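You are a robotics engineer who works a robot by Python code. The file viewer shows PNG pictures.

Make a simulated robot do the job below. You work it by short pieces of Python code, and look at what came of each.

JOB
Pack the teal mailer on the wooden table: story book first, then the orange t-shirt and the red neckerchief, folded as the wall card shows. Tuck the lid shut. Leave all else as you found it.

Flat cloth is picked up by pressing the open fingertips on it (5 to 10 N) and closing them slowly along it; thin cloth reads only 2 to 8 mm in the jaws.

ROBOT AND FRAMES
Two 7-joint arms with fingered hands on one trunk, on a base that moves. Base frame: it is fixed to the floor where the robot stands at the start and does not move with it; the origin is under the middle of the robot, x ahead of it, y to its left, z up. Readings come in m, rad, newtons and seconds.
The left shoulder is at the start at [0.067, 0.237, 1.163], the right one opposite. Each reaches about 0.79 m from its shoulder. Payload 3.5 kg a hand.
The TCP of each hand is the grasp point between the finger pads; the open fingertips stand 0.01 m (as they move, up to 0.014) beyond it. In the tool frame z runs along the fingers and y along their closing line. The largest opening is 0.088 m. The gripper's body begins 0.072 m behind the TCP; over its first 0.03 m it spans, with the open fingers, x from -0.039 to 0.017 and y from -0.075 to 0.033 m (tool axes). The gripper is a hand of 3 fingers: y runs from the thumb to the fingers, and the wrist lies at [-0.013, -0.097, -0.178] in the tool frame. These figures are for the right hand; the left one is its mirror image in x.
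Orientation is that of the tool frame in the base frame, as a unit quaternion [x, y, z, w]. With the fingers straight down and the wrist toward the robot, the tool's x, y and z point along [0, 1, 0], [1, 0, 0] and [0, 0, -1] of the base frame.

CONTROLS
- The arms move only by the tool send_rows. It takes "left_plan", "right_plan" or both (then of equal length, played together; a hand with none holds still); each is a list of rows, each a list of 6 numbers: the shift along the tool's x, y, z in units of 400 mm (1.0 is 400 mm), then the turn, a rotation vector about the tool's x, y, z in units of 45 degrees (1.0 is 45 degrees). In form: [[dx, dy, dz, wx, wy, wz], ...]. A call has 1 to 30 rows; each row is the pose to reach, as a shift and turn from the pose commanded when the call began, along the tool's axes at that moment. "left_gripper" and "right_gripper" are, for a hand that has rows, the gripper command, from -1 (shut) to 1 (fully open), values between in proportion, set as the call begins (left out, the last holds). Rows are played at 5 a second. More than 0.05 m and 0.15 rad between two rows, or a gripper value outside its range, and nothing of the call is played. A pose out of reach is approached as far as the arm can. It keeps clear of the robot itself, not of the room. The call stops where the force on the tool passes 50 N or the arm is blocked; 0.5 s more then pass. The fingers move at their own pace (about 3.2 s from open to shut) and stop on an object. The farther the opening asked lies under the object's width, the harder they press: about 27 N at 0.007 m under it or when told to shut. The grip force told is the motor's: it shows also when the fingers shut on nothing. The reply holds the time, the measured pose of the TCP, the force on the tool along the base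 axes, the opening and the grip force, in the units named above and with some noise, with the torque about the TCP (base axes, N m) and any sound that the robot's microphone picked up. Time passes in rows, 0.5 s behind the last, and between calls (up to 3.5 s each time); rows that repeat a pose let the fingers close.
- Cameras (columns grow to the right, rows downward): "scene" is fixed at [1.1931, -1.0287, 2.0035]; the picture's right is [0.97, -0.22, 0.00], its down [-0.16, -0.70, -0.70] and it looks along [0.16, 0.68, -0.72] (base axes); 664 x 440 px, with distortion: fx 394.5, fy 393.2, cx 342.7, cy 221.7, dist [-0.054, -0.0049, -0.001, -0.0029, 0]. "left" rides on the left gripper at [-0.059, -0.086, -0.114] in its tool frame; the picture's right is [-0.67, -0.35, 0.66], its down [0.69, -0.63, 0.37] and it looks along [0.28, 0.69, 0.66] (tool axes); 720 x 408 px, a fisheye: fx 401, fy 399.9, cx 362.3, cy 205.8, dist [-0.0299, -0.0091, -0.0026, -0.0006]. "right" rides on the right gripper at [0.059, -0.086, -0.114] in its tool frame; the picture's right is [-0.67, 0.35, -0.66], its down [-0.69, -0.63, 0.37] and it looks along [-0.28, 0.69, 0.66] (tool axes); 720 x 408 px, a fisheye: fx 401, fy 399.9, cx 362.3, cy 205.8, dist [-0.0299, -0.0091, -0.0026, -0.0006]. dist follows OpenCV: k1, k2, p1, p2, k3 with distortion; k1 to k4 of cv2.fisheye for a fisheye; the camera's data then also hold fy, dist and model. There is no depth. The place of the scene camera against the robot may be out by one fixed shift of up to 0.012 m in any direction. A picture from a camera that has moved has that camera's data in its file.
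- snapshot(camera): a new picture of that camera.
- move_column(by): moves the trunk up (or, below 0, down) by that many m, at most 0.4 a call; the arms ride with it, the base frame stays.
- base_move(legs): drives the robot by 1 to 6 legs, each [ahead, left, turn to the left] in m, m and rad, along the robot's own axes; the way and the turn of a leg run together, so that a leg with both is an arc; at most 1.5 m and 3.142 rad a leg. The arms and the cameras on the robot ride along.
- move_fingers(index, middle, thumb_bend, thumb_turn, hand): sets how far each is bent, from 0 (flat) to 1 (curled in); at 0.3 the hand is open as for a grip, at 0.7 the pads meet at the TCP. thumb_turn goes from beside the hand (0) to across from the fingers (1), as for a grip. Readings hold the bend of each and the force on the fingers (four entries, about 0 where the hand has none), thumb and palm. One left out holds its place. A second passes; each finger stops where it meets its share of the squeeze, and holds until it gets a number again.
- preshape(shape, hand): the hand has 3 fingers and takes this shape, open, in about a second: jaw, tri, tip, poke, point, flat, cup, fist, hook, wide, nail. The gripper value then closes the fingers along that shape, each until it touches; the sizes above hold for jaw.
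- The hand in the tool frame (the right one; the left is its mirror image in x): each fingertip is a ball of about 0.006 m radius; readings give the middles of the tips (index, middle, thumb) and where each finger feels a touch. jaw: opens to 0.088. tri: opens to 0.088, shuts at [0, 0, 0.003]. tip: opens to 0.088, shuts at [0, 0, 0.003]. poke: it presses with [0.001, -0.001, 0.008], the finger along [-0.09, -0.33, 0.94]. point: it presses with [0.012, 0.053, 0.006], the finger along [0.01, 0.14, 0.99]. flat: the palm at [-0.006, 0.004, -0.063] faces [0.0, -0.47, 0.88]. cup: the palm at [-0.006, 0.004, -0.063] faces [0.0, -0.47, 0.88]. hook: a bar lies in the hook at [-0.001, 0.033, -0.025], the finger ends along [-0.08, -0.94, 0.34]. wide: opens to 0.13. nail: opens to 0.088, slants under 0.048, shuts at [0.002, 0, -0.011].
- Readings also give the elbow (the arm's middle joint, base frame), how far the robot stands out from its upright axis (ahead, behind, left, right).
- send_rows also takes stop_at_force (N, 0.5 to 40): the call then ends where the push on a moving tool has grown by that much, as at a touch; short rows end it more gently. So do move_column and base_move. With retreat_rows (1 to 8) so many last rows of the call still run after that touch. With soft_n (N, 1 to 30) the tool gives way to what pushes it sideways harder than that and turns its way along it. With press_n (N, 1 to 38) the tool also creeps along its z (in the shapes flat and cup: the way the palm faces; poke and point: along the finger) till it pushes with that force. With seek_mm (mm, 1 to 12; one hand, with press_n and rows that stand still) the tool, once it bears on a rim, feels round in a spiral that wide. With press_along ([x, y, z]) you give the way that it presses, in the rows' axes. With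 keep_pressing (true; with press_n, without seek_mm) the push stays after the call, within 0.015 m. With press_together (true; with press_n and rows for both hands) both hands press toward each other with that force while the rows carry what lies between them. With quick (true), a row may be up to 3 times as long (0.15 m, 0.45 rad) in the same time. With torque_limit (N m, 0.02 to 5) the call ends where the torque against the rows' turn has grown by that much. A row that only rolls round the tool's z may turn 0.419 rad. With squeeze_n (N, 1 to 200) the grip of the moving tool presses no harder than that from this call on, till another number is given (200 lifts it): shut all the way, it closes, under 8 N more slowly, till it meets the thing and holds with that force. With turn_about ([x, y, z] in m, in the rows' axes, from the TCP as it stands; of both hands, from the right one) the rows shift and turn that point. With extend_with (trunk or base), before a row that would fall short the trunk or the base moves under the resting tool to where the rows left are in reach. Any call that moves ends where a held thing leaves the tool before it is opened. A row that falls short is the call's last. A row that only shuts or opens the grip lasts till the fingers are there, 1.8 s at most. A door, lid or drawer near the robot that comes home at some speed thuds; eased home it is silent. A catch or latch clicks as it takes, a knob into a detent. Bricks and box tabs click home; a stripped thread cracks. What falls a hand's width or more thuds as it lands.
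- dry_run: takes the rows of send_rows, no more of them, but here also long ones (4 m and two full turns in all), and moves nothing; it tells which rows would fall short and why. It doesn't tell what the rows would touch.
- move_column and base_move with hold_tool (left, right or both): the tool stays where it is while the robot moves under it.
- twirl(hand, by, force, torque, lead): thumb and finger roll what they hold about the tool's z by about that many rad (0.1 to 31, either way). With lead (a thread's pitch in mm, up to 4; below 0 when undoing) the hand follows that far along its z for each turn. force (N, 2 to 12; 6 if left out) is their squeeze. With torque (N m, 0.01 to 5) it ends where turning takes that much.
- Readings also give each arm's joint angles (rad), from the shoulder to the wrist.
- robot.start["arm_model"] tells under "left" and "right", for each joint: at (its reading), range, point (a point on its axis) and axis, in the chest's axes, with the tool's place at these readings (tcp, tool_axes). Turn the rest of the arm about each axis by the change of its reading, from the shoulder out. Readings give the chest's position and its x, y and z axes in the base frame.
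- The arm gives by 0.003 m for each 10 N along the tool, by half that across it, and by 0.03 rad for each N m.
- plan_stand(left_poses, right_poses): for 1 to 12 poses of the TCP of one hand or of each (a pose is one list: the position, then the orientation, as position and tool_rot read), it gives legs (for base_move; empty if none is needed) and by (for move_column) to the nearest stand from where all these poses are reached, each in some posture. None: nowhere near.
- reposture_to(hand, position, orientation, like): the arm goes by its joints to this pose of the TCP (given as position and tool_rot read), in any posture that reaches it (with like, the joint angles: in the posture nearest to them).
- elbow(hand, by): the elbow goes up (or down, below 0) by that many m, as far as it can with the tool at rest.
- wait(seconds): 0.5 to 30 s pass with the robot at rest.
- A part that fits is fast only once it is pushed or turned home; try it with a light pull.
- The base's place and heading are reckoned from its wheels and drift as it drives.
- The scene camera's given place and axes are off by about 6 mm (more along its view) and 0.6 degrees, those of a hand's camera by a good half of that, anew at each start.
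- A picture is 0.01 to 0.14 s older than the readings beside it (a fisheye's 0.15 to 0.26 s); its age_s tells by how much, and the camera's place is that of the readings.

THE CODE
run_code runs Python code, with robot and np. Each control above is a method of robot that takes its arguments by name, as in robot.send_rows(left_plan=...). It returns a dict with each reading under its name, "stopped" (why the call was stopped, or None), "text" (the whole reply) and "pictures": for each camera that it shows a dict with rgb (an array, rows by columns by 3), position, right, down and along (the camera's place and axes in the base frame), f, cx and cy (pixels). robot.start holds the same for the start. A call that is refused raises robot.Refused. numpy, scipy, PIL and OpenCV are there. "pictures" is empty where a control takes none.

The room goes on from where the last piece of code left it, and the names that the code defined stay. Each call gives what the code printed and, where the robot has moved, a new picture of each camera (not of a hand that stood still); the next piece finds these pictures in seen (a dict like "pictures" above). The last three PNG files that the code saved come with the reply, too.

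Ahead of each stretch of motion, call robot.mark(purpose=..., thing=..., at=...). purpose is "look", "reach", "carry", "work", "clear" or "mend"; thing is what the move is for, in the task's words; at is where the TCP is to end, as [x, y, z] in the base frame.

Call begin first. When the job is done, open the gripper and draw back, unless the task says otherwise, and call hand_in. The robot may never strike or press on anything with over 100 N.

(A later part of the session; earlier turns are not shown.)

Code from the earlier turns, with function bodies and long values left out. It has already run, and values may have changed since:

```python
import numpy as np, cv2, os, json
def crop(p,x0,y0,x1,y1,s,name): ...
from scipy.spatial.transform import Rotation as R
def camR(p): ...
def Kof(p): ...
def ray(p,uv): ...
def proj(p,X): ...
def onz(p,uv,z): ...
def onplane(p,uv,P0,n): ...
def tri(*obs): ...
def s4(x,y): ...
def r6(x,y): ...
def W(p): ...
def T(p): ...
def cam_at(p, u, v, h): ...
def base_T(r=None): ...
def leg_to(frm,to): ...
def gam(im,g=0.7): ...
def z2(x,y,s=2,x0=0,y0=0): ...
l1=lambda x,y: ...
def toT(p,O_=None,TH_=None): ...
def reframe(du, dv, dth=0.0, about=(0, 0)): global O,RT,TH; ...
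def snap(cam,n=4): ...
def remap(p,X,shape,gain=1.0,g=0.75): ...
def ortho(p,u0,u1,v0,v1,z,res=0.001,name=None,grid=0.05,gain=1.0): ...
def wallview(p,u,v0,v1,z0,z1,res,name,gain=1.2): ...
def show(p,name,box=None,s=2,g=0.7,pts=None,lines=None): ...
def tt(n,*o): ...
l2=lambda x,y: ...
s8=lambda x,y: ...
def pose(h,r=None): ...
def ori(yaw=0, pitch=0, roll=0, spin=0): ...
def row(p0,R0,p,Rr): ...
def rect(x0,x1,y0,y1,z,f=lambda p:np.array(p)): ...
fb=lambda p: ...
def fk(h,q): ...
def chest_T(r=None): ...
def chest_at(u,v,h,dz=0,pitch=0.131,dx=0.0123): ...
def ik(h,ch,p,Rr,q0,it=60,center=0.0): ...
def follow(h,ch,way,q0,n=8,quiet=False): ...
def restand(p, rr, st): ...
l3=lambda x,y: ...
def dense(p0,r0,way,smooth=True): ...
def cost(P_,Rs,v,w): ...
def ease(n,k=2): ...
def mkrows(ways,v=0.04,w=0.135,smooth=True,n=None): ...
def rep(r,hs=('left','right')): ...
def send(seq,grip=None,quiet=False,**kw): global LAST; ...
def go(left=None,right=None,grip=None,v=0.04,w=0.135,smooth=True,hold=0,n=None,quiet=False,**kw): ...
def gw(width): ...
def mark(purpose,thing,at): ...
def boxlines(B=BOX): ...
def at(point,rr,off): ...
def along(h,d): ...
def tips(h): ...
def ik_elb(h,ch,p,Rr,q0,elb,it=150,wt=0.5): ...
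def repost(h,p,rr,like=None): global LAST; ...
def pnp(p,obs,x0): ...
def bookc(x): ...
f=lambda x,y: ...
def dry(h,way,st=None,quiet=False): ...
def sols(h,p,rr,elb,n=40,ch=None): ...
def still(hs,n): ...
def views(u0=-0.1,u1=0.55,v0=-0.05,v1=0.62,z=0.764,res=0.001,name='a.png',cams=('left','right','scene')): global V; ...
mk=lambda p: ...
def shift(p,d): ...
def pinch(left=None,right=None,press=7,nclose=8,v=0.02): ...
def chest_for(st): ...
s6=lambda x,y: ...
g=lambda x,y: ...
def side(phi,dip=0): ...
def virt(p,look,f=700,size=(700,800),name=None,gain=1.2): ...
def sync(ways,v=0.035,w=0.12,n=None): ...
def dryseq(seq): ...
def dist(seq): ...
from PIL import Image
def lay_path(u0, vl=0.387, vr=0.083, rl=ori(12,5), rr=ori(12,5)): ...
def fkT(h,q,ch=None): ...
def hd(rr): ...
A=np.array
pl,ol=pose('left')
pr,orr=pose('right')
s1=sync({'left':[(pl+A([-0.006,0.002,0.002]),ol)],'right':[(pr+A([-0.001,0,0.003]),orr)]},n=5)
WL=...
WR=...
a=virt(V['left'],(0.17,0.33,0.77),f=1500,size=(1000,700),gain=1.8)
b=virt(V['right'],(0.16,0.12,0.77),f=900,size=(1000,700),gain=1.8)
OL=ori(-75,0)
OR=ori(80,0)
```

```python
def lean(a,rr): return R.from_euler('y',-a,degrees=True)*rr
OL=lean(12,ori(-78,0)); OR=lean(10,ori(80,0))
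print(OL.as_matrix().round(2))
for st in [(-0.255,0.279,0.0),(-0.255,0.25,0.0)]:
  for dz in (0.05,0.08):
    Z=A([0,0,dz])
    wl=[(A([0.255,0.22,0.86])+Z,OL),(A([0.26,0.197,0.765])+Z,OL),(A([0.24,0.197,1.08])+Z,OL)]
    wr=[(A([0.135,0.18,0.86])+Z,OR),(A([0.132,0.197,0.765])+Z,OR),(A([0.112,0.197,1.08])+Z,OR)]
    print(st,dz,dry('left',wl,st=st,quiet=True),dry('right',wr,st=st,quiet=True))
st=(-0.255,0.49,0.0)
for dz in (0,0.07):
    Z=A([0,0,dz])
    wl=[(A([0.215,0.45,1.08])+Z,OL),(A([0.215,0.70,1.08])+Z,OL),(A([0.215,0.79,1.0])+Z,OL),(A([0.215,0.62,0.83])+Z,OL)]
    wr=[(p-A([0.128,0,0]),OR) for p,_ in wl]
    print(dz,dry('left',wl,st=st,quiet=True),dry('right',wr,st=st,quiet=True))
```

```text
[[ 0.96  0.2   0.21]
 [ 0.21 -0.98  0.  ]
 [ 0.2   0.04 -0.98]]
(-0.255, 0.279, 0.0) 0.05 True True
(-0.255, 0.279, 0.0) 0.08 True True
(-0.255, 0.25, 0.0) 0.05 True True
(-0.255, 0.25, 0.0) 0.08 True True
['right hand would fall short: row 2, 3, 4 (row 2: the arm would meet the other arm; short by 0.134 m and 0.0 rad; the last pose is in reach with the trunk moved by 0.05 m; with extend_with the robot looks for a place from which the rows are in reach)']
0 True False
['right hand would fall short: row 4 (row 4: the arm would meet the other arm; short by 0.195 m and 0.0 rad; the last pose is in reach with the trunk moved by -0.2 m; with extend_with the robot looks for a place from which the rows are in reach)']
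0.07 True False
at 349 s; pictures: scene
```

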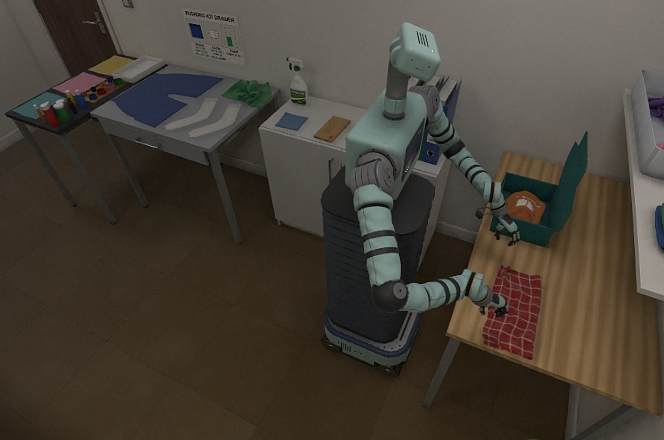

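```python
dz=0.06; Z=A([0,0,dz])
st=(-0.255,0.279,0.0)
wl=[(A([0.25,0.30,0.88])+Z,ori(-55,3)),(A([0.26,0.197,0.86])+Z,OL),(A([0.26,0.197,0.765])+Z,OL),(A([0.215,0.197,1.08])+Z,OL)]
wr=[(A([0.14,0.11,0.88])+Z,ori(60,3)),(A([0.132,0.197,0.86])+Z,OR),(A([0.132,0.197,0.765])+Z,OR),(A([0.087,0.197,1.08])+Z,OR)]
print(dry({'left':wl,'right':wr},None,st=st))
# continue to the box (targets shifted for the later stand)
sh=A([0,0.279-0.49,0])
wl2=[(A([0.215,0.70,1.08])+Z+sh,OL),(A([0.215,0.79,1.0])+Z+sh,OL),(A([0.215,0.62,0.83])+Z+sh,OL)]
wr2=[(p-A([0.128,0,0]),OR) for p,_ in wl2]
print(dry({'left':wl+wl2,'right':wr+wr2},None,st=st))
```

```text
['every row is in reach']
True
['every row is in reach']
True
at 349 s; pictures: scene
```

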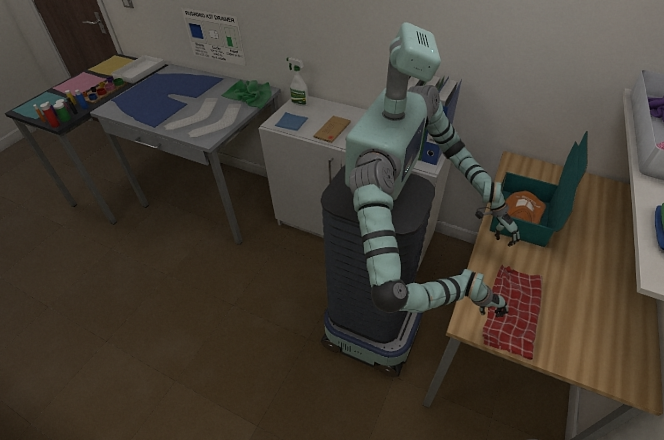

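```python
mark('reach','red neckerchief',A([0.26,0.197,0.81]))
ST=(-0.257,0.279,0.0)
LAST=robot.base_move(legs=[leg_to(base_T(),ST)]); print(base_T(),LAST['stopped']); rep(LAST)
wl=[(A([0.24,0.31,0.885]),ori(-50,5)),(A([0.26,0.197,0.875]),OL)]
wr=[(A([0.15,0.105,0.885]),ori(55,5)),(A([0.132,0.197,0.875]),OR)]
seq=sync({'left':wl,'right':wr},v=0.03,w=0.12)
print(len(seq['left']),np.round(dist(seq),3))
if dryseq(seq) is True:
    r=send(seq,grip={'left':gw(0.028),'right':gw(0.028)})
    LAST=robot.move_column(by=-0.06); rep(LAST)
    views(0.0,0.40,-0.03,0.45,z=0.768)
```

```text
[-0.2579  0.2813  0.0002] None
left p [0.1878 0.387  0.8889] z [ 0.05 -0.01 -1.  ] F [ 0.1 -0.2  0.9] w 0.0342 g 0.0 ff [0.0, 0.0, 0.0, 0.0, 0.0, 0.0] elb [-0.11  0.64  1.05] q [ 0.39  0.52 -0.76  1.83  0.57 -1.35  1.09]
right p [0.1993 0.0566 0.8898] z [ 0.05  0.02 -1.  ] F [0.3 0.2 0.1] w 0.0309 g 0.0 ff [0.0, 0.1, 0.0, 0.0, 0.1, 0.0] elb [-0.08 -0.19  1.17] q [ 0.62  1.03 -1.1   1.82  0.72 -0.8   1.05]
12 [0.325 0.313 0.295 0.275 0.253 0.23  0.206 0.179 0.153 0.133 0.128 0.128]
['every row is in reach']
left p [0.2588 0.1966 0.876 ] z [ 0.2  -0.   -0.98] F [-2.1 -0.4 -1.2] w 0.0285 g 0.0 ff [0.1, 0.1, 0.0, 0.0, 0.0, 0.0] elb [0.02 0.5  1.13] q [ 0.99  0.16 -1.12  0.92  1.39 -0.75 -0.46]
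right p [0.1315 0.1967 0.8751] z [ 0.17 -0.   -0.98] F [-0.3 -0.9  0.7] w 0.0267 g 0.0 ff [0.1, 0.1, 0.0, 0.1, 0.0, 0.0] elb [ 0.01 -0.13  1.2 ] q [ 1.03  0.85 -1.64  1.8   0.96 -0.43  0.17]
left p [0.2587 0.1972 0.8166] z [ 0.21 -0.   -0.98] F [-0.7  0.1  1.8] w 0.0285 g 0.0 ff [0.0, 0.0, 0.1, 0.0, 0.1, 0.0] elb [0.02 0.5  1.04] q [ 0.9   0.14 -0.92  1.02  1.21 -0.9  -0.42]
right p [0.1308 0.1971 0.8164] z [ 0.18  0.   -0.98] F [1.  0.5 0.9] w 0.0267 g 0.0 ff [0.0, 0.0, 0.1, 0.0, 0.1, 0.0] elb [ 0.01 -0.14  1.13] q [ 1.    0.88 -1.56  1.86  0.94 -0.5   0.17]
at 356 s; pictures: scene, right, left, a.png
```

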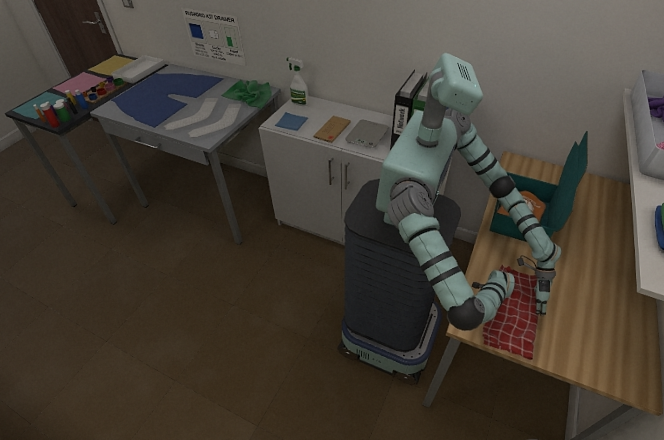

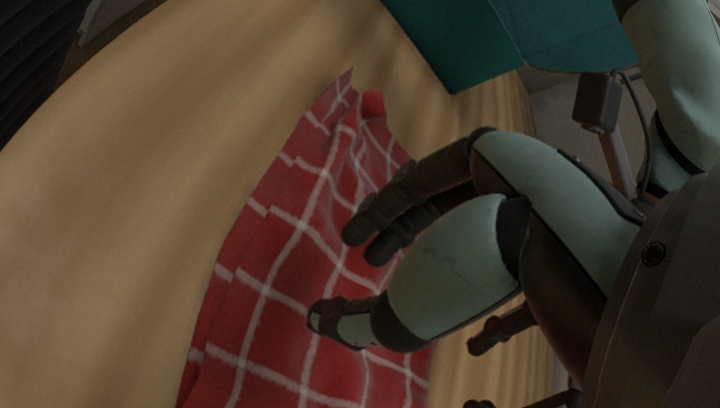

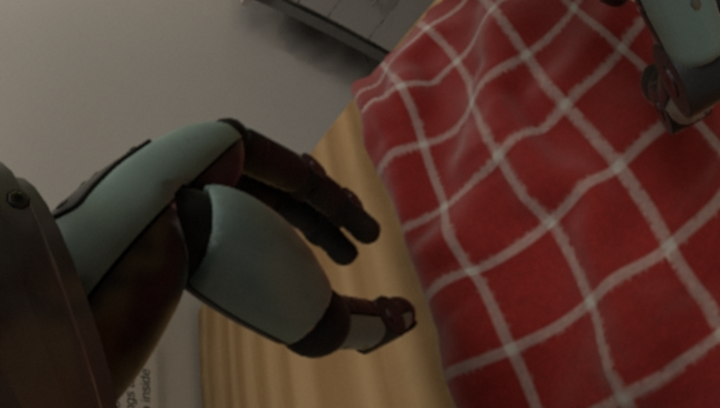

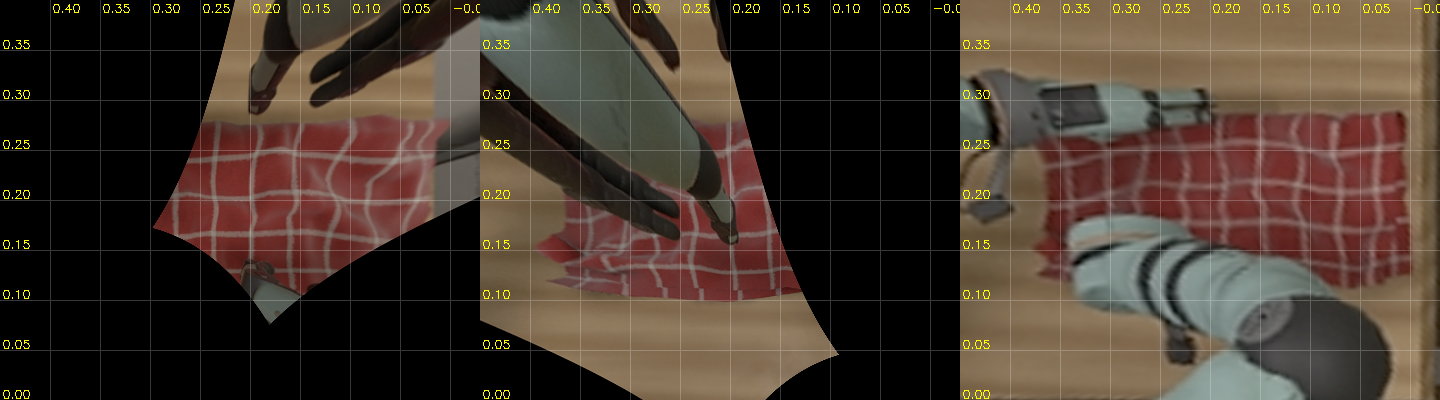

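```python
import dis
dis.dis(pinch)
print(tips('left'),tips('right'))
```

```text
2            RESUME                   0

   3            LOAD_CONST               1 ('left')
                LOAD_FAST                0 (left)
                BUILD_TUPLE              2
                LOAD_CONST               2 ('right')
                LOAD_FAST                1 (right)
                BUILD_TUPLE              2
                BUILD_TUPLE              2
                GET_ITER
                LOAD_FAST_AND_CLEAR      5 (h)
                LOAD_FAST_AND_CLEAR      6 (x)
                SWAP                     3
        L1:     BUILD_MAP                0
                SWAP                     2
                GET_ITER
        L2:     FOR_ITER                12 (to L5)
                UNPACK_SEQUENCE          2
                STORE_FAST_STORE_FAST   86 (h, x)
                LOAD_FAST                6 (x)
        L3:     POP_JUMP_IF_NOT_NONE     2 (to L4)
                JUMP_BACKWARD           10 (to L2)
        L4:     LOAD_FAST_LOAD_FAST     86 (h, x)
                MAP_ADD                  2
                JUMP_BACKWARD           14 (to L2)
        L5:     END_FOR
                POP_TOP
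        L6:     STORE_FAST               7 (ways)
                STORE_FAST               5 (h)
                STORE_FAST               6 (x)

   4            LOAD_GLOBAL              1 (dry + NULL)
                LOAD_FAST                7 (ways)
                LOAD_CONST               0 (None)
                LOAD_CONST               3 (True)
                LOAD_CONST               4 (('quiet',))
                CALL_KW                  3
                TO_BOOL
                POP_JUMP_IF_TRUE         1 (to L7)
                RETURN_CONST             5 (False)

   5    L7:     LOAD_GLOBAL              3 (go + NULL)
                LOAD_CONST              12 (())
                BUILD_MAP                0
                LOAD_FAST                7 (ways)
                DICT_MERGE               1
                LOAD_FAST                4 (v)
                LOAD_CONST               3 (True)
                LOAD_CONST               6 (('v', 'quiet'))
                BUILD_CONST_KEY_MAP      2
                DICT_MERGE               1
                CALL_FUNCTION_EX         1
                STORE_FAST               8 (r)

   6            LOAD_FAST                8 (r)
                LOAD_CONST               7 ('stopped')
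                BINARY_SUBSCR
                TO_BOOL
                POP_JUMP_IF_FALSE       12 (to L8)
                LOAD_GLOBAL              5 (rep + NULL)
                LOAD_FAST                8 (r)
                CALL                     1
                POP_TOP
                RETURN_CONST             5 (False)

   7    L8:     LOAD_GLOBAL              7 (send + NULL)
                LOAD_GLOBAL              9 (still + NULL)
                LOAD_FAST                7 (ways)
                LOAD_CONST               8 (4)
                CALL                     2
                LOAD_FAST                2 (press)
                LOAD_CONST               3 (True)
                LOAD_CONST               9 (('press_n', 'quiet'))
                CALL_KW                  3
                POP_TOP

   8            LOAD_GLOBAL              7 (send + NULL)
                LOAD_GLOBAL              9 (still + NULL)
                LOAD_FAST_LOAD_FAST    115 (ways, nclose)
                CALL                     2
                LOAD_FAST                7 (ways)
                GET_ITER
                LOAD_FAST_AND_CLEAR      5 (h)
                SWAP                     2
        L9:     BUILD_MAP                0
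                SWAP                     2
                GET_ITER
       L10:     FOR_ITER                 5 (to L11)
                STORE_FAST_LOAD_FAST    85 (h, h)
                LOAD_CONST              10 (-1)
                MAP_ADD                  2
                JUMP_BACKWARD            7 (to L10)
       L11:     END_FOR
                POP_TOP
       L12:     SWAP                     2
                STORE_FAST               5 (h)
                LOAD_FAST                2 (press)
                LOAD_CONST              11 (('grip', 'press_n'))
                CALL_KW                  3
                POP_TOP

   9            RETURN_CONST             3 (True)

  --   L13:     SWAP                     2
                POP_TOP

   3            SWAP                     3
                STORE_FAST               6 (x)
                STORE_FAST               5 (h)
                RERAISE                  0

  --   L14:     SWAP                     2
                POP_TOP

   8            SWAP                     2
                STORE_FAST               5 (h)
                RERAISE                  0
ExceptionTable:
  L1 to L3 -> L13 [3]
  L4 to L6 -> L13 [3]
  L9 to L12 -> L14 [5]
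[[0.2588 0.176  0.813 ]
 [0.2716 0.1794 0.8162]
 [0.255  0.2172 0.8132]] [[0.1305 0.2184 0.8119]
 [0.1432 0.2154 0.8157]
 [0.1276 0.176  0.8127]]
at 356 s; pictures: none, as the robot has not moved
```

```python
mark('reach','red neckerchief',A([0.254,0.198,0.772]))
ok=pinch(left=[(A([0.254,0.198,0.773]),OL)],right=[(A([0.127,0.198,0.773]),OR)],press=7,nclose=8)
print(ok); rep(LAST)
if ok:
    mark('carry','red neckerchief',A([0.25,0.198,0.85]))
    pl,_=pose('left'); pr,_=pose('right')
    seq=sync({'left':[(A([pl[0]-0.003,pl[1],0.85]),OL)],'right':[(A([pr[0]-0.003,pr[1],0.85]),OR)]},v=0.014)
    if dryseq(seq) is True: r=send(seq)
```

```text
left p [0.2547 0.1971 0.7707] z [ 0.21 -0.   -0.98] F [0.1 1.1 5.5] w 0.0 g 26.9 ff [0.0, 0.0, 0.1, 0.1, 0.0, 0.0] elb [0.01 0.48 1.04] q [ 0.88  0.06 -0.92  0.83  1.24 -0.76 -0.62]
right p [0.1282 0.1989 0.7692] z [ 0.18  0.   -0.98] F [0.5 0.5 2.6] w 0.0 g 27.1 ff [0.0, 0.0, 0.1, 0.0, 0.0, 0.0] elb [ 0.   -0.12  1.1 ] q [ 0.93  0.8  -1.59  1.71  0.9  -0.4   0.09]
True
left p [0.2547 0.1971 0.7707] z [ 0.21 -0.   -0.98] F [0.1 1.1 5.5] w 0.0 g 26.9 ff [0.0, 0.0, 0.1, 0.1, 0.0, 0.0] elb [0.01 0.48 1.04] q [ 0.88  0.06 -0.92  0.83  1.24 -0.76 -0.62]
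right p [0.1282 0.1989 0.7692] z [ 0.18  0.   -0.98] F [0.5 0.5 2.6] w 0.0 g 27.1 ff [0.0, 0.0, 0.1, 0.0, 0.0, 0.0] elb [ 0.   -0.12  1.1 ] q [ 0.93  0.8  -1.59  1.71  0.9  -0.4   0.09]
['every row is in reach']
left p [0.2522 0.1977 0.8484] z [ 0.21  0.   -0.98] F [ 1.6  0.4 -1.1] w 0.0 g 12.3 ff [0.1, 0.1, 0.0, 0.0, 0.0, 0.0] elb [0.02 0.51 1.05] q [ 0.9   0.19 -0.9   1.17  1.19 -1.   -0.28]
right p [0.1254 0.1983 0.8487] z [ 0.17 -0.   -0.99] F [ 0.4  0.6 -0.8] w 0.0 g 3.2 ff [0.0, 0.1, 0.0, 0.1, 0.0, 0.0] elb [ 0.01 -0.14  1.15] q [ 1.05  0.93 -1.55  1.96  1.   -0.56  0.21]
at 364 s; pictures: scene, right, left
```

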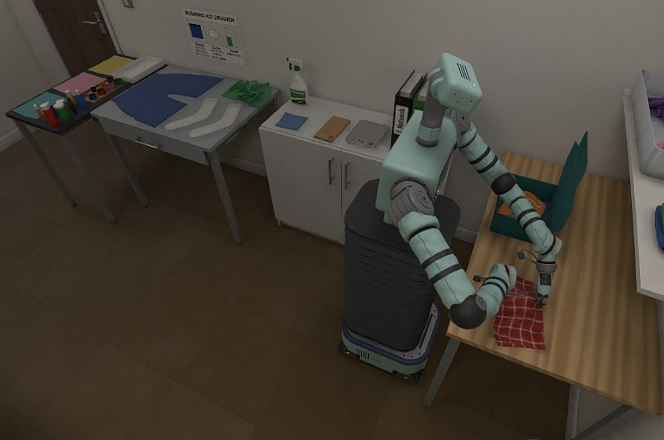

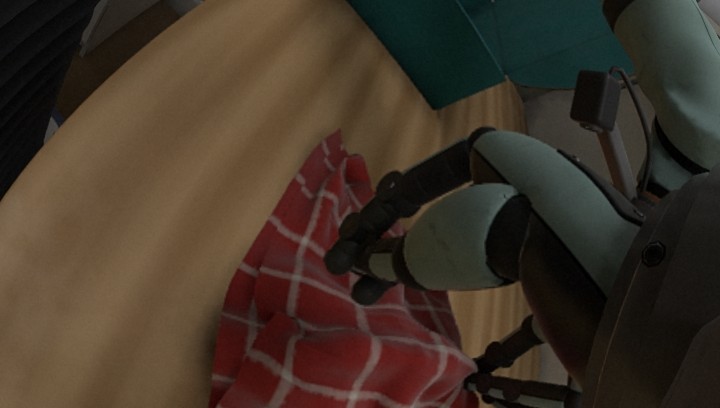

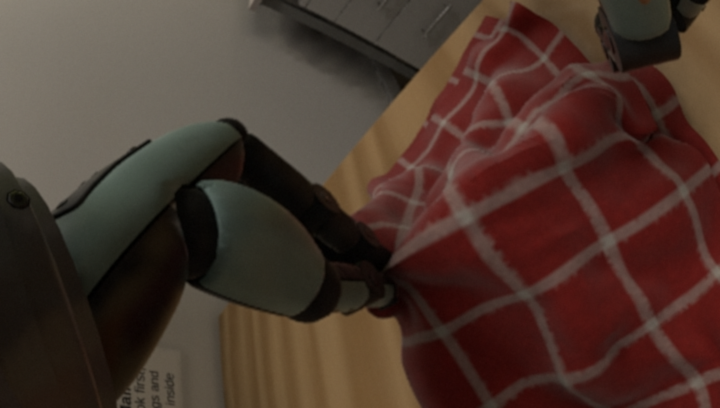

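```python
r=robot.wait(seconds=0.5); LAST=r
for h in ('left','right'): print(h,r[h+'_bend'],r[h+'_fingertips'],r[h+'_finger_force'])
views(0.0,0.40,-0.03,0.45,z=0.768)
a=virt(V['left'],(0.17,0.2,0.78),f=600,size=(900,700),gain=1.8)
b=virt(V['right'],(0.16,0.2,0.78),f=600,size=(900,700),gain=1.8)
Image.fromarray(np.hstack([a['rgb'],b['rgb']]).astype(np.uint8)).save('b.png')
show(V['scene'],'s.png',box=(450,240,600,380),s=7)
```

```text
left [0.7, 0.72, 0.7, 1.0] [[-0.0039, 0.002, 0.0031], [0.0078, -0.0005, 0.0025], [0.0024, -0.0066, 0.0021]] 12.2
right [0.72, 0.73, 0.7, 1.0] [[0.0084, 0.0016, 0.0004], [-0.0096, -0.0024, -0.0014], [-0.0006, 0.0079, -0.0011]] 3.8
at 365 s; pictures: scene, a.png, b.png, s.png
```

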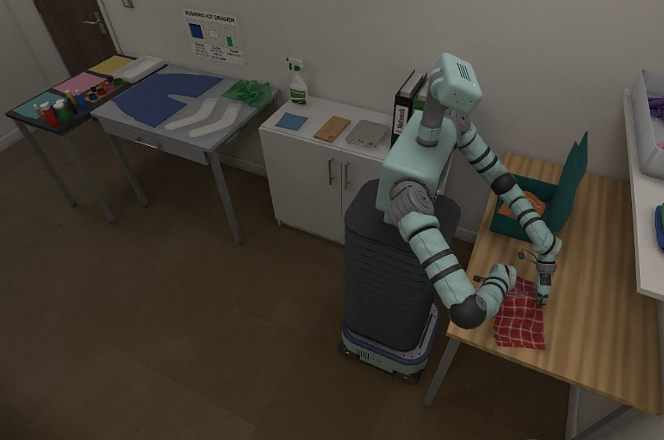

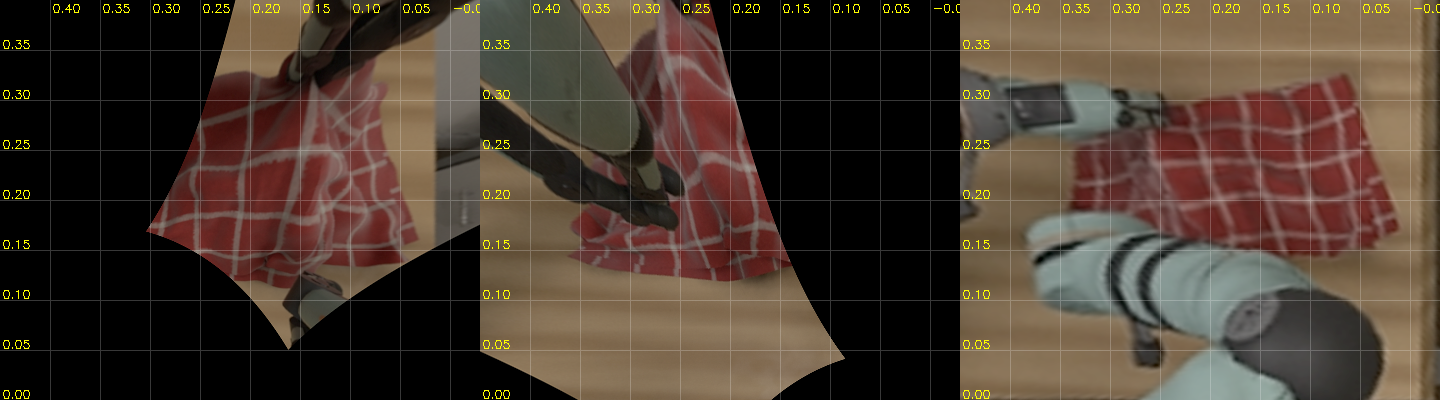

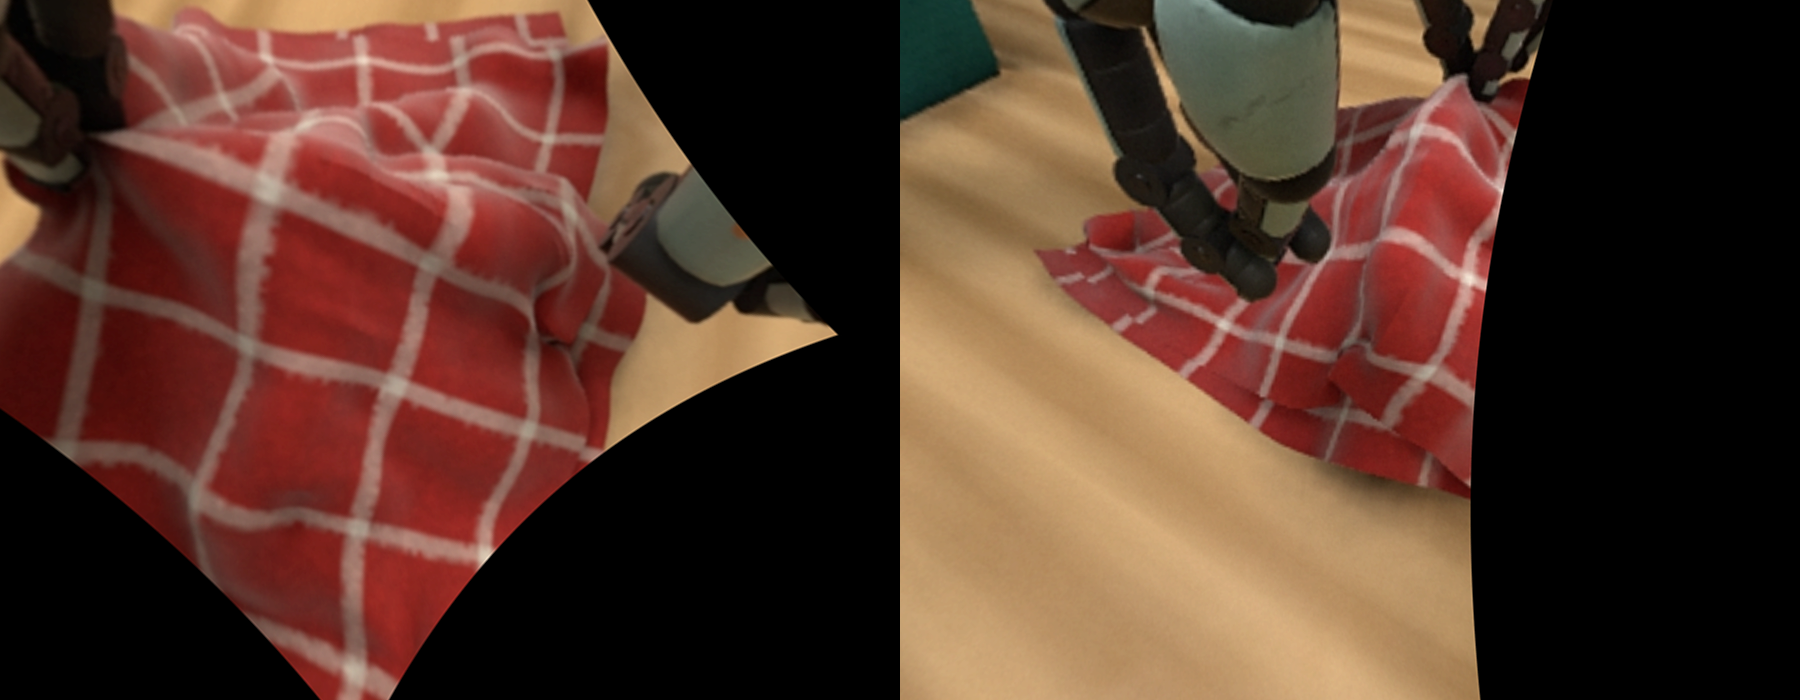

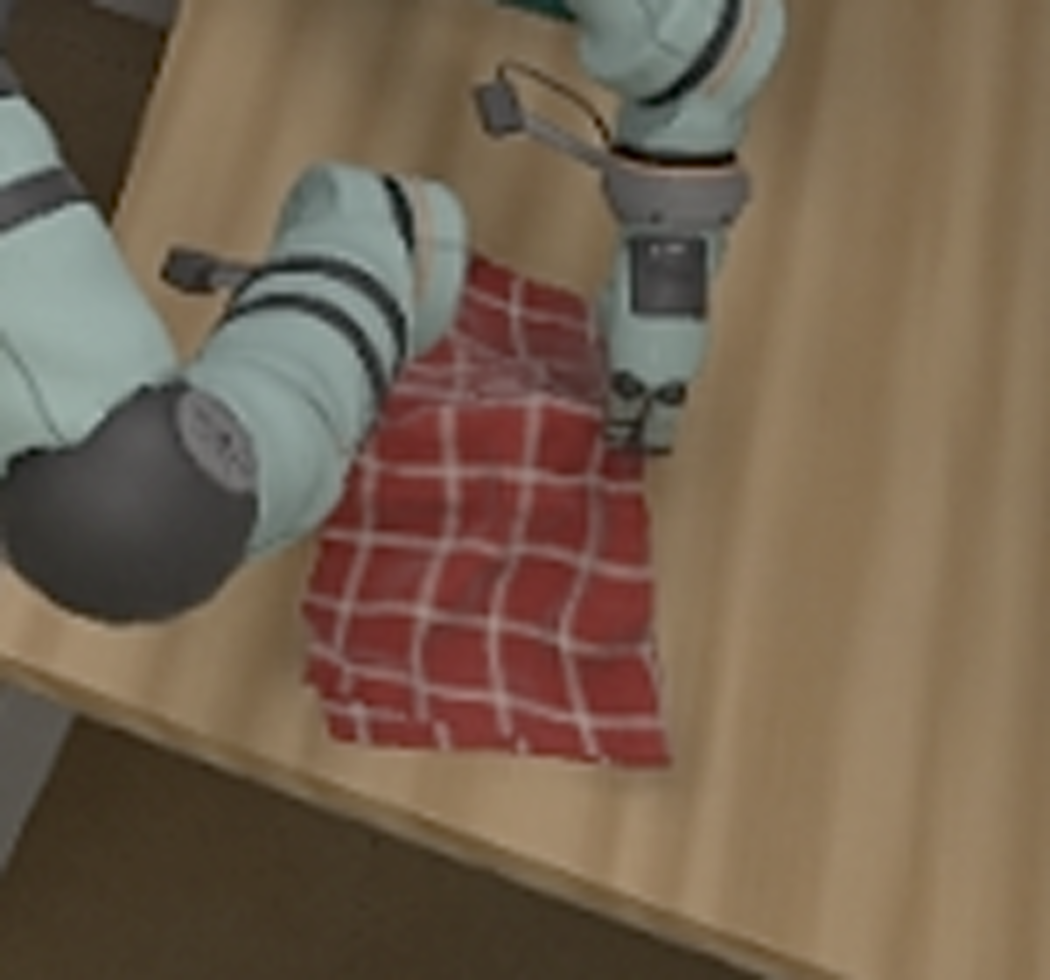

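```python
ortho(V['right'],0.08,0.26,0.10,0.40,0.768,res=0.0003,name='b.png',gain=1.8,grid=0.02)
ortho(V['left'],0.08,0.26,0.0,0.30,0.768,res=0.0003,name='c.png',gain=1.8,grid=0.02)
```

```text
at 365 s; pictures: b.png, c.png
```

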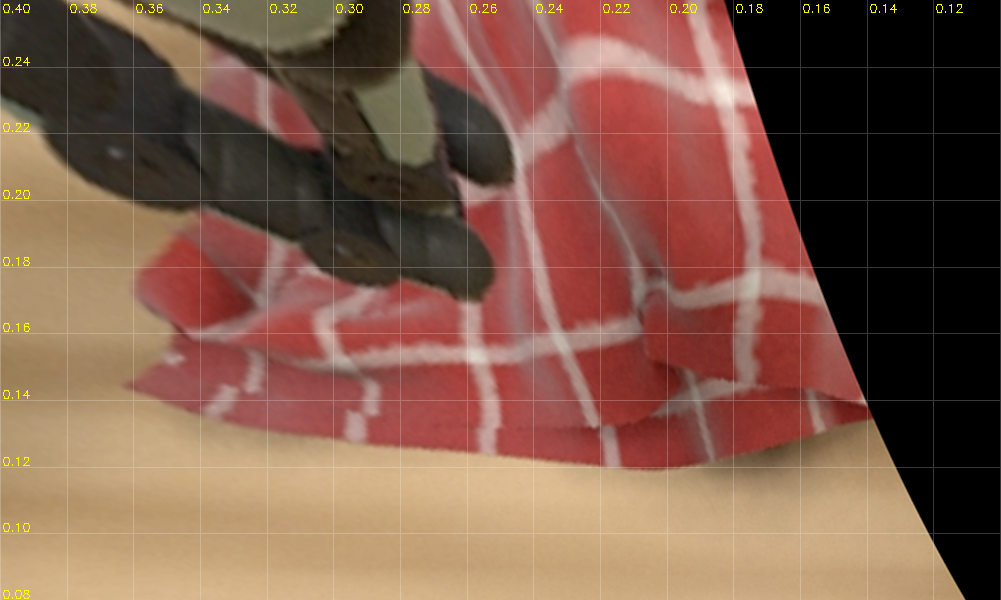

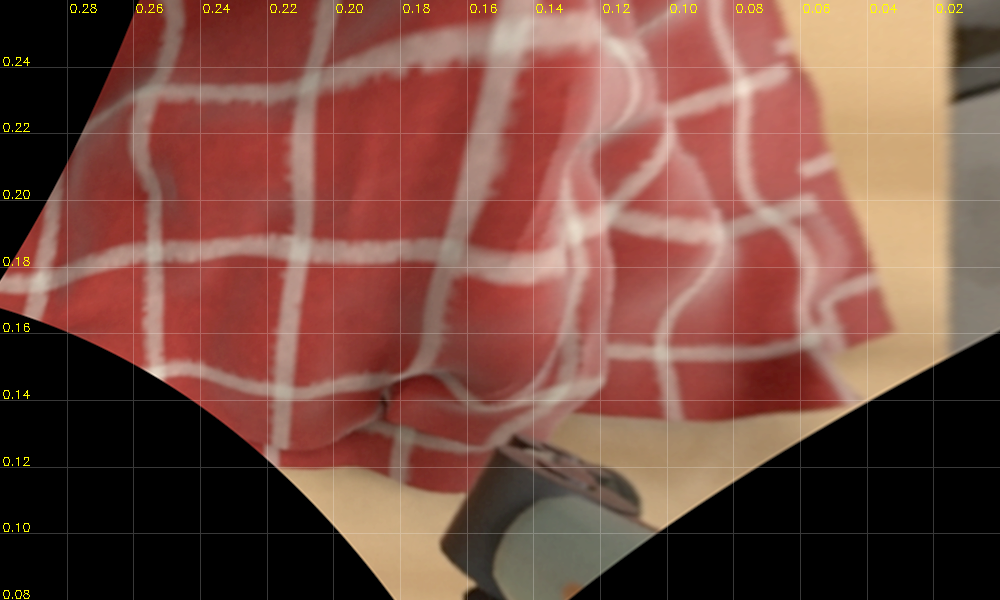

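```python
mark('mend','red neckerchief',A([0.144,0.186,0.80]))
OR0=lean(1,ori(82,0)); OL2=lean(9,ori(-78,0))
seq=sync({'left':[(A([0.258,0.195,0.815]),OL2)],'right':[(A([0.142,0.186,0.808]),OR0)]},n=7)
if dryseq(seq) is True:
    r=send(seq,grip={'right':gw(0.032)})
    V['left']=snap('left'); V['right']=snap('right')
    ortho(V['right'],0.08,0.26,0.10,0.40,0.768,res=0.0003,name='b.png',gain=1.8,grid=0.02)
    ortho(V['left'],0.08,0.26,0.0,0.30,0.768,res=0.0003,name='c.png',gain=1.8,grid=0.02)
    print(tips('right'))
```

```text
['every row is in reach']
left p [0.2576 0.1947 0.8145] z [ 0.16  0.   -0.99] F [-1.3  1.   1.6] w 0.0 g 12.5 ff [0.0, 0.1, 0.0, 0.0, 0.0, 0.0] elb [0.02 0.49 1.05] q [ 0.92  0.11 -0.89  0.96  1.28 -0.93 -0.46]
right p [0.1425 0.1856 0.8086] z [ 0.03 -0.   -1.  ] F [ 0.9 -0.   0.9] w 0.0333 g 0.0 ff [0.0, 0.1, 0.0, 0.1, 0.0, 0.0] elb [ 0.04 -0.11  1.17] q [ 1.23  0.84 -1.82  1.7   1.62 -0.31 -0.36]
[[0.1409 0.2076 0.8051]
 [0.156  0.2056 0.806 ]
 [0.1389 0.162  0.807 ]]
at 366 s; pictures: scene, right, left, b.png, c.png
```

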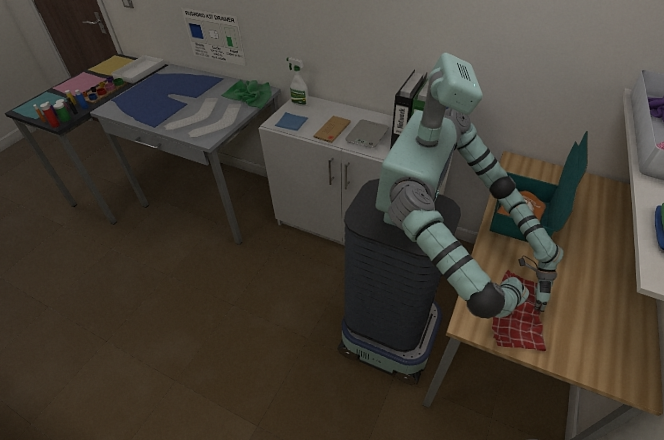

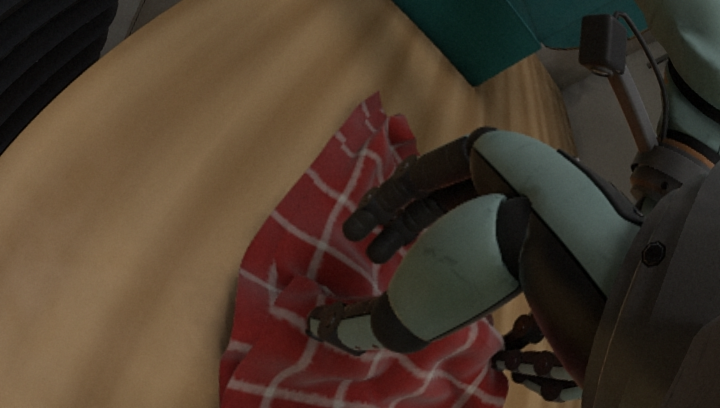

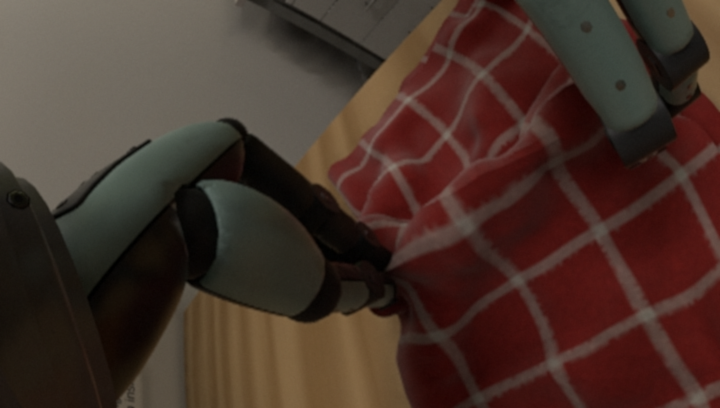

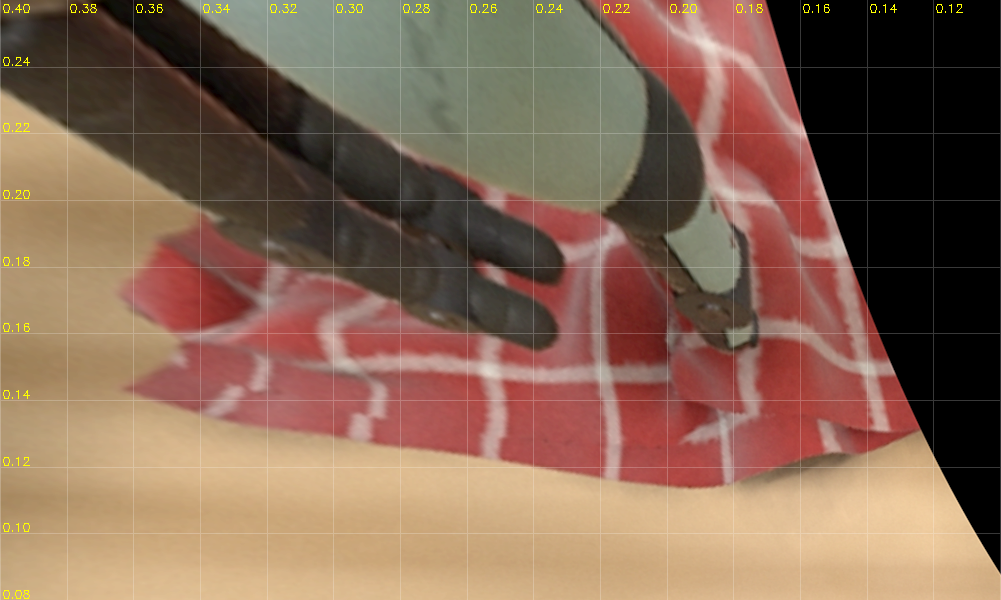

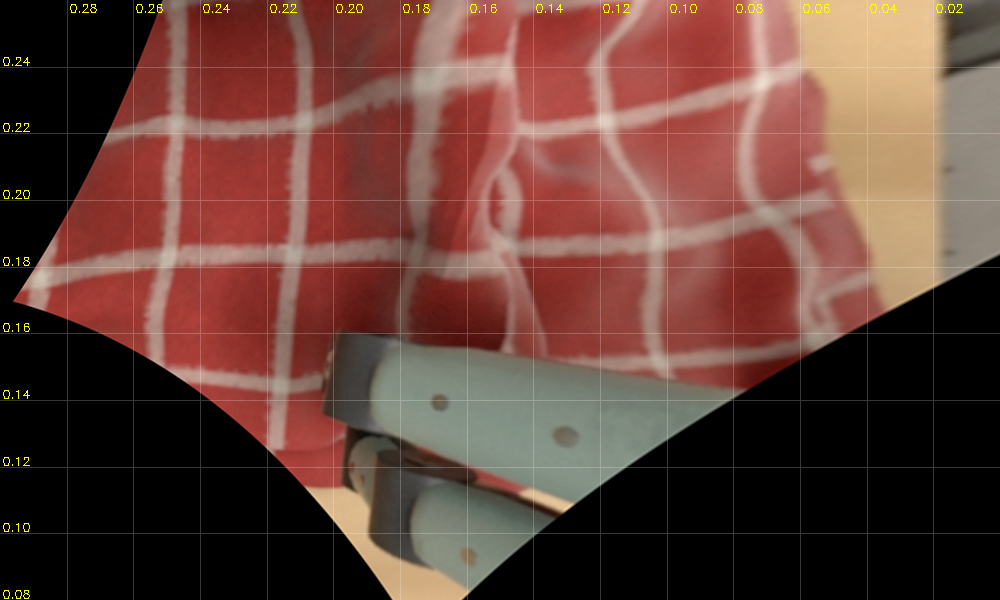

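```python
mark('mend','red neckerchief',A([0.144,0.19,0.772]))
way=[(A([0.144,0.19,0.774]),OR0)]
if dry('right',way):
    go(right=way,v=0.015,quiet=True)
    send(still(['right'],5),press_n=8,quiet=False)
    r=send(still(['right'],9),grip={'right':-1},press_n=8,squeeze_n=13)
    print(r['right_bend'],r['right_fingertips'],r['right_finger_force'])
```

```text
['every row is in reach']
right p [0.1438 0.1904 0.771 ] z [ 0.01 -0.   -1.  ] F [-0.7  0.9 10.4] w 0.0303 g 0.1 ff [0.0, 0.0, 0.1, 0.1, 0.0, 0.0] elb [ 0.03 -0.1   1.14] q [ 1.12  0.76 -1.76  1.56  1.75 -0.33 -0.56]
right p [0.1435 0.1905 0.7712] z [ 0.01 -0.   -1.  ] F [0.4 0.1 8.2] w 0.0 g 13.1 ff [0.1, 0.1, 0.0, 0.0, 0.0, 0.0] elb [ 0.03 -0.1   1.14] q [ 1.12  0.76 -1.76  1.56  1.74 -0.33 -0.55]
[0.69, 0.71, 0.7, 1.0] [[0.0019, 0.0028, 0.0027], [-0.0086, 0.002, 0.0042], [-0.0026, -0.009, 0.0041]] 13.1
at 372 s; pictures: scene, right
```

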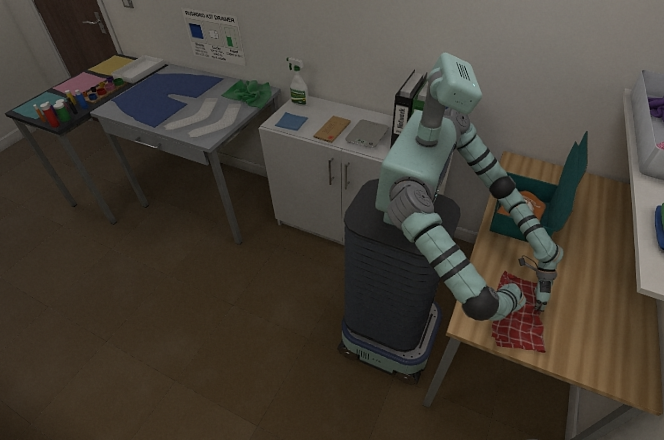

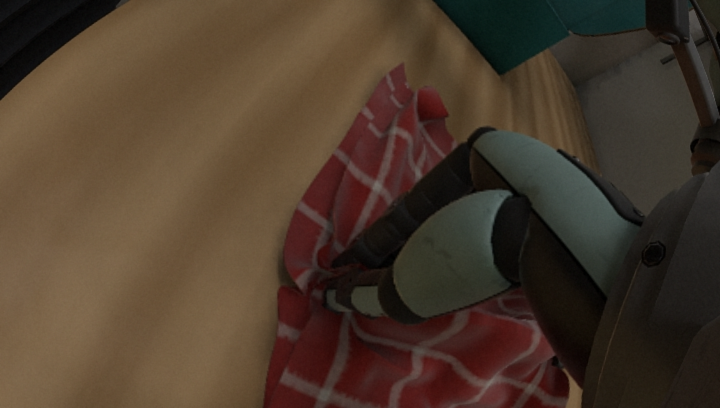

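```python
mark('carry','red neckerchief',A([0.125,0.193,0.89]))
OR1=lean(10,ori(82,0)); OL1=lean(9,ori(-78,0))
wr=[(A([0.138,0.192,0.825]),lean(6,ori(82,0))),(A([0.128,0.193,0.89]),OR1)]
wl=[(A([0.257,0.195,0.832]),OL1),(A([0.249,0.194,0.89]),OL1)]
seq=sync({'left':wl,'right':wr},v=0.014)
print(np.round(dist(seq),3))
if dryseq(seq) is True:
    r=send(seq)
    for h in ('left','right'): print(h,r[h+'_bend'],r[h+'_fingertips'],r[h+'_finger_force'])
```

```text
[0.121 0.119 0.118 0.119 0.119 0.12  0.121 0.121 0.121 0.121 0.121]
['every row is in reach']
left p [0.2498 0.1938 0.8897] z [ 0.15  0.   -0.99] F [-1.2  0.4 -0.2] w 0.0 g 12.0 ff [0.0, 0.0, 0.0, 0.0, 0.0, 0.0] elb [0.03 0.52 1.06] q [ 0.97  0.21 -0.88  1.23  1.3  -1.14 -0.18]
right p [0.1281 0.1918 0.8882] z [ 0.17  0.   -0.99] F [ 0.   1.4 -1.5] w 0.0 g 12.9 ff [0.1, 0.1, 0.1, 0.0, 0.1, 0.1] elb [ 0.02 -0.15  1.19] q [ 1.19  1.01 -1.61  2.04  1.12 -0.54  0.16]
left [0.7, 0.72, 0.7, 1.0] [[-0.0039, 0.002, 0.0031], [0.0076, -0.0004, 0.0034], [0.0024, -0.0066, 0.0021]] 12.0
right [0.69, 0.71, 0.7, 1.0] [[0.0019, 0.0028, 0.0027], [-0.0086, 0.002, 0.0042], [-0.0026, -0.009, 0.0041]] 12.9
at 375 s; pictures: scene, right, left
```

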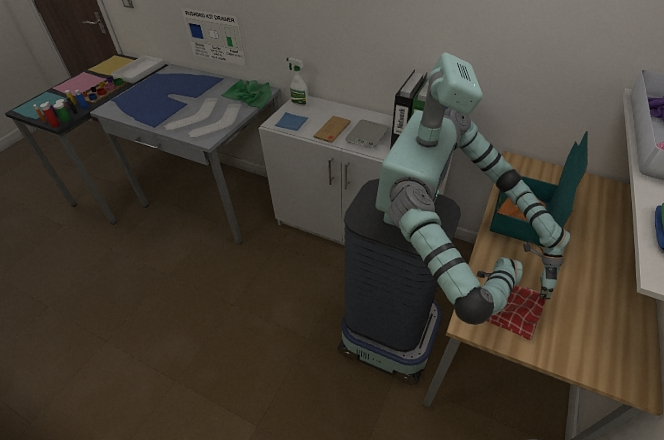

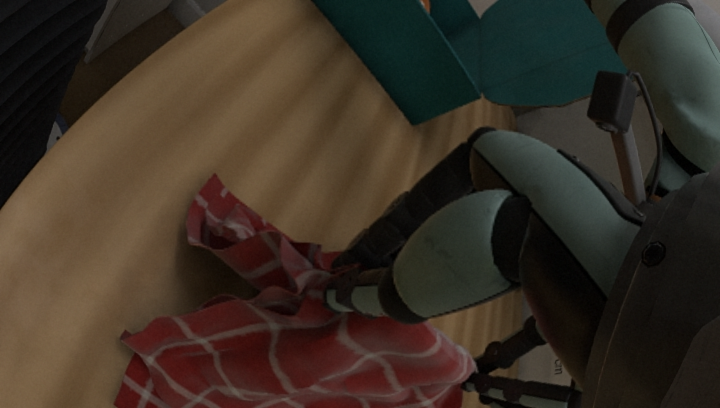

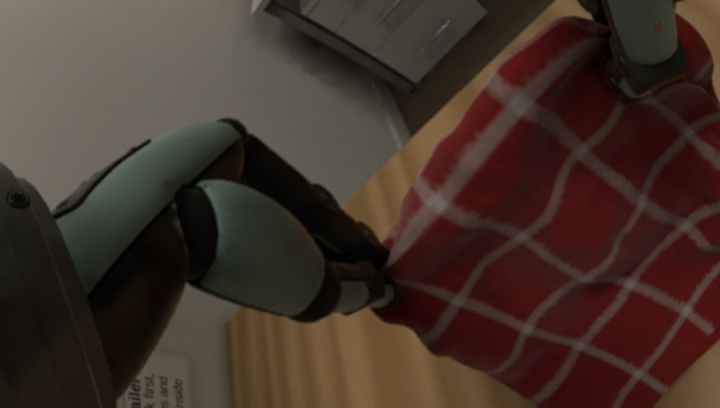

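```python
mark('carry','red neckerchief',A([0.213,0.41,1.075]))
LAST=robot.move_column(by=0.10); rep(LAST)
wl=[(A([0.213,0.21,1.075]),OL1)]; wr=[(A([0.090,0.21,1.075]),OR1)]
seq=sync({'left':wl,'right':wr},v=0.02)
if not LAST['stopped'] and dryseq(seq) is True:
    r=send(seq)
    V['left']=snap('left'); V['right']=snap('right'); V['scene']=snap('scene')
    show(V['scene'],'s.png',box=(440,130,620,350),s=5)
```

```text
left p [0.25   0.1931 0.9887] z [ 0.15 -0.   -0.99] F [0.1 0.5 2. ] w 0.0 g 12.2 ff [0.1, 0.1, 0.1, 0.0, 0.0, 0.0] elb [0.02 0.5  1.18] q [ 0.95  0.17 -0.88  1.12  1.34 -1.1  -0.27]
right p [0.1278 0.1921 0.9866] z [ 0.17  0.   -0.99] F [-0.8  0.5  0.2] w 0.0 g 12.9 ff [0.1, 0.0, 0.0, 0.0, 0.0, 0.0] elb [ 0.   -0.15  1.29] q [ 1.12  0.97 -1.58  1.96  1.22 -0.54  0.04]
['every row is in reach']
left p [0.2128 0.2104 1.0765] z [ 0.15  0.   -0.99] F [ 0.8 -0.7 -1. ] w 0.0 g 12.3 ff [0.0, 0.0, 0.0, 0.0, 0.0, 0.1] elb [0.03 0.55 1.2 ] q [ 0.99  0.34 -0.87  1.52  1.4  -1.34  0.08]
right p [0.0898 0.2101 1.0764] z [ 0.17  0.   -0.99] F [ 0.1 -0.3 -1.7] w 0.0 g 12.8 ff [0.1, 0.0, 0.0, 0.0, 0.1, 0.0] elb [-0.   -0.16  1.34] q [ 1.25  1.06 -1.49  2.25  1.26 -0.75  0.33]
at 380 s; pictures: scene, right, left, s.png
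```

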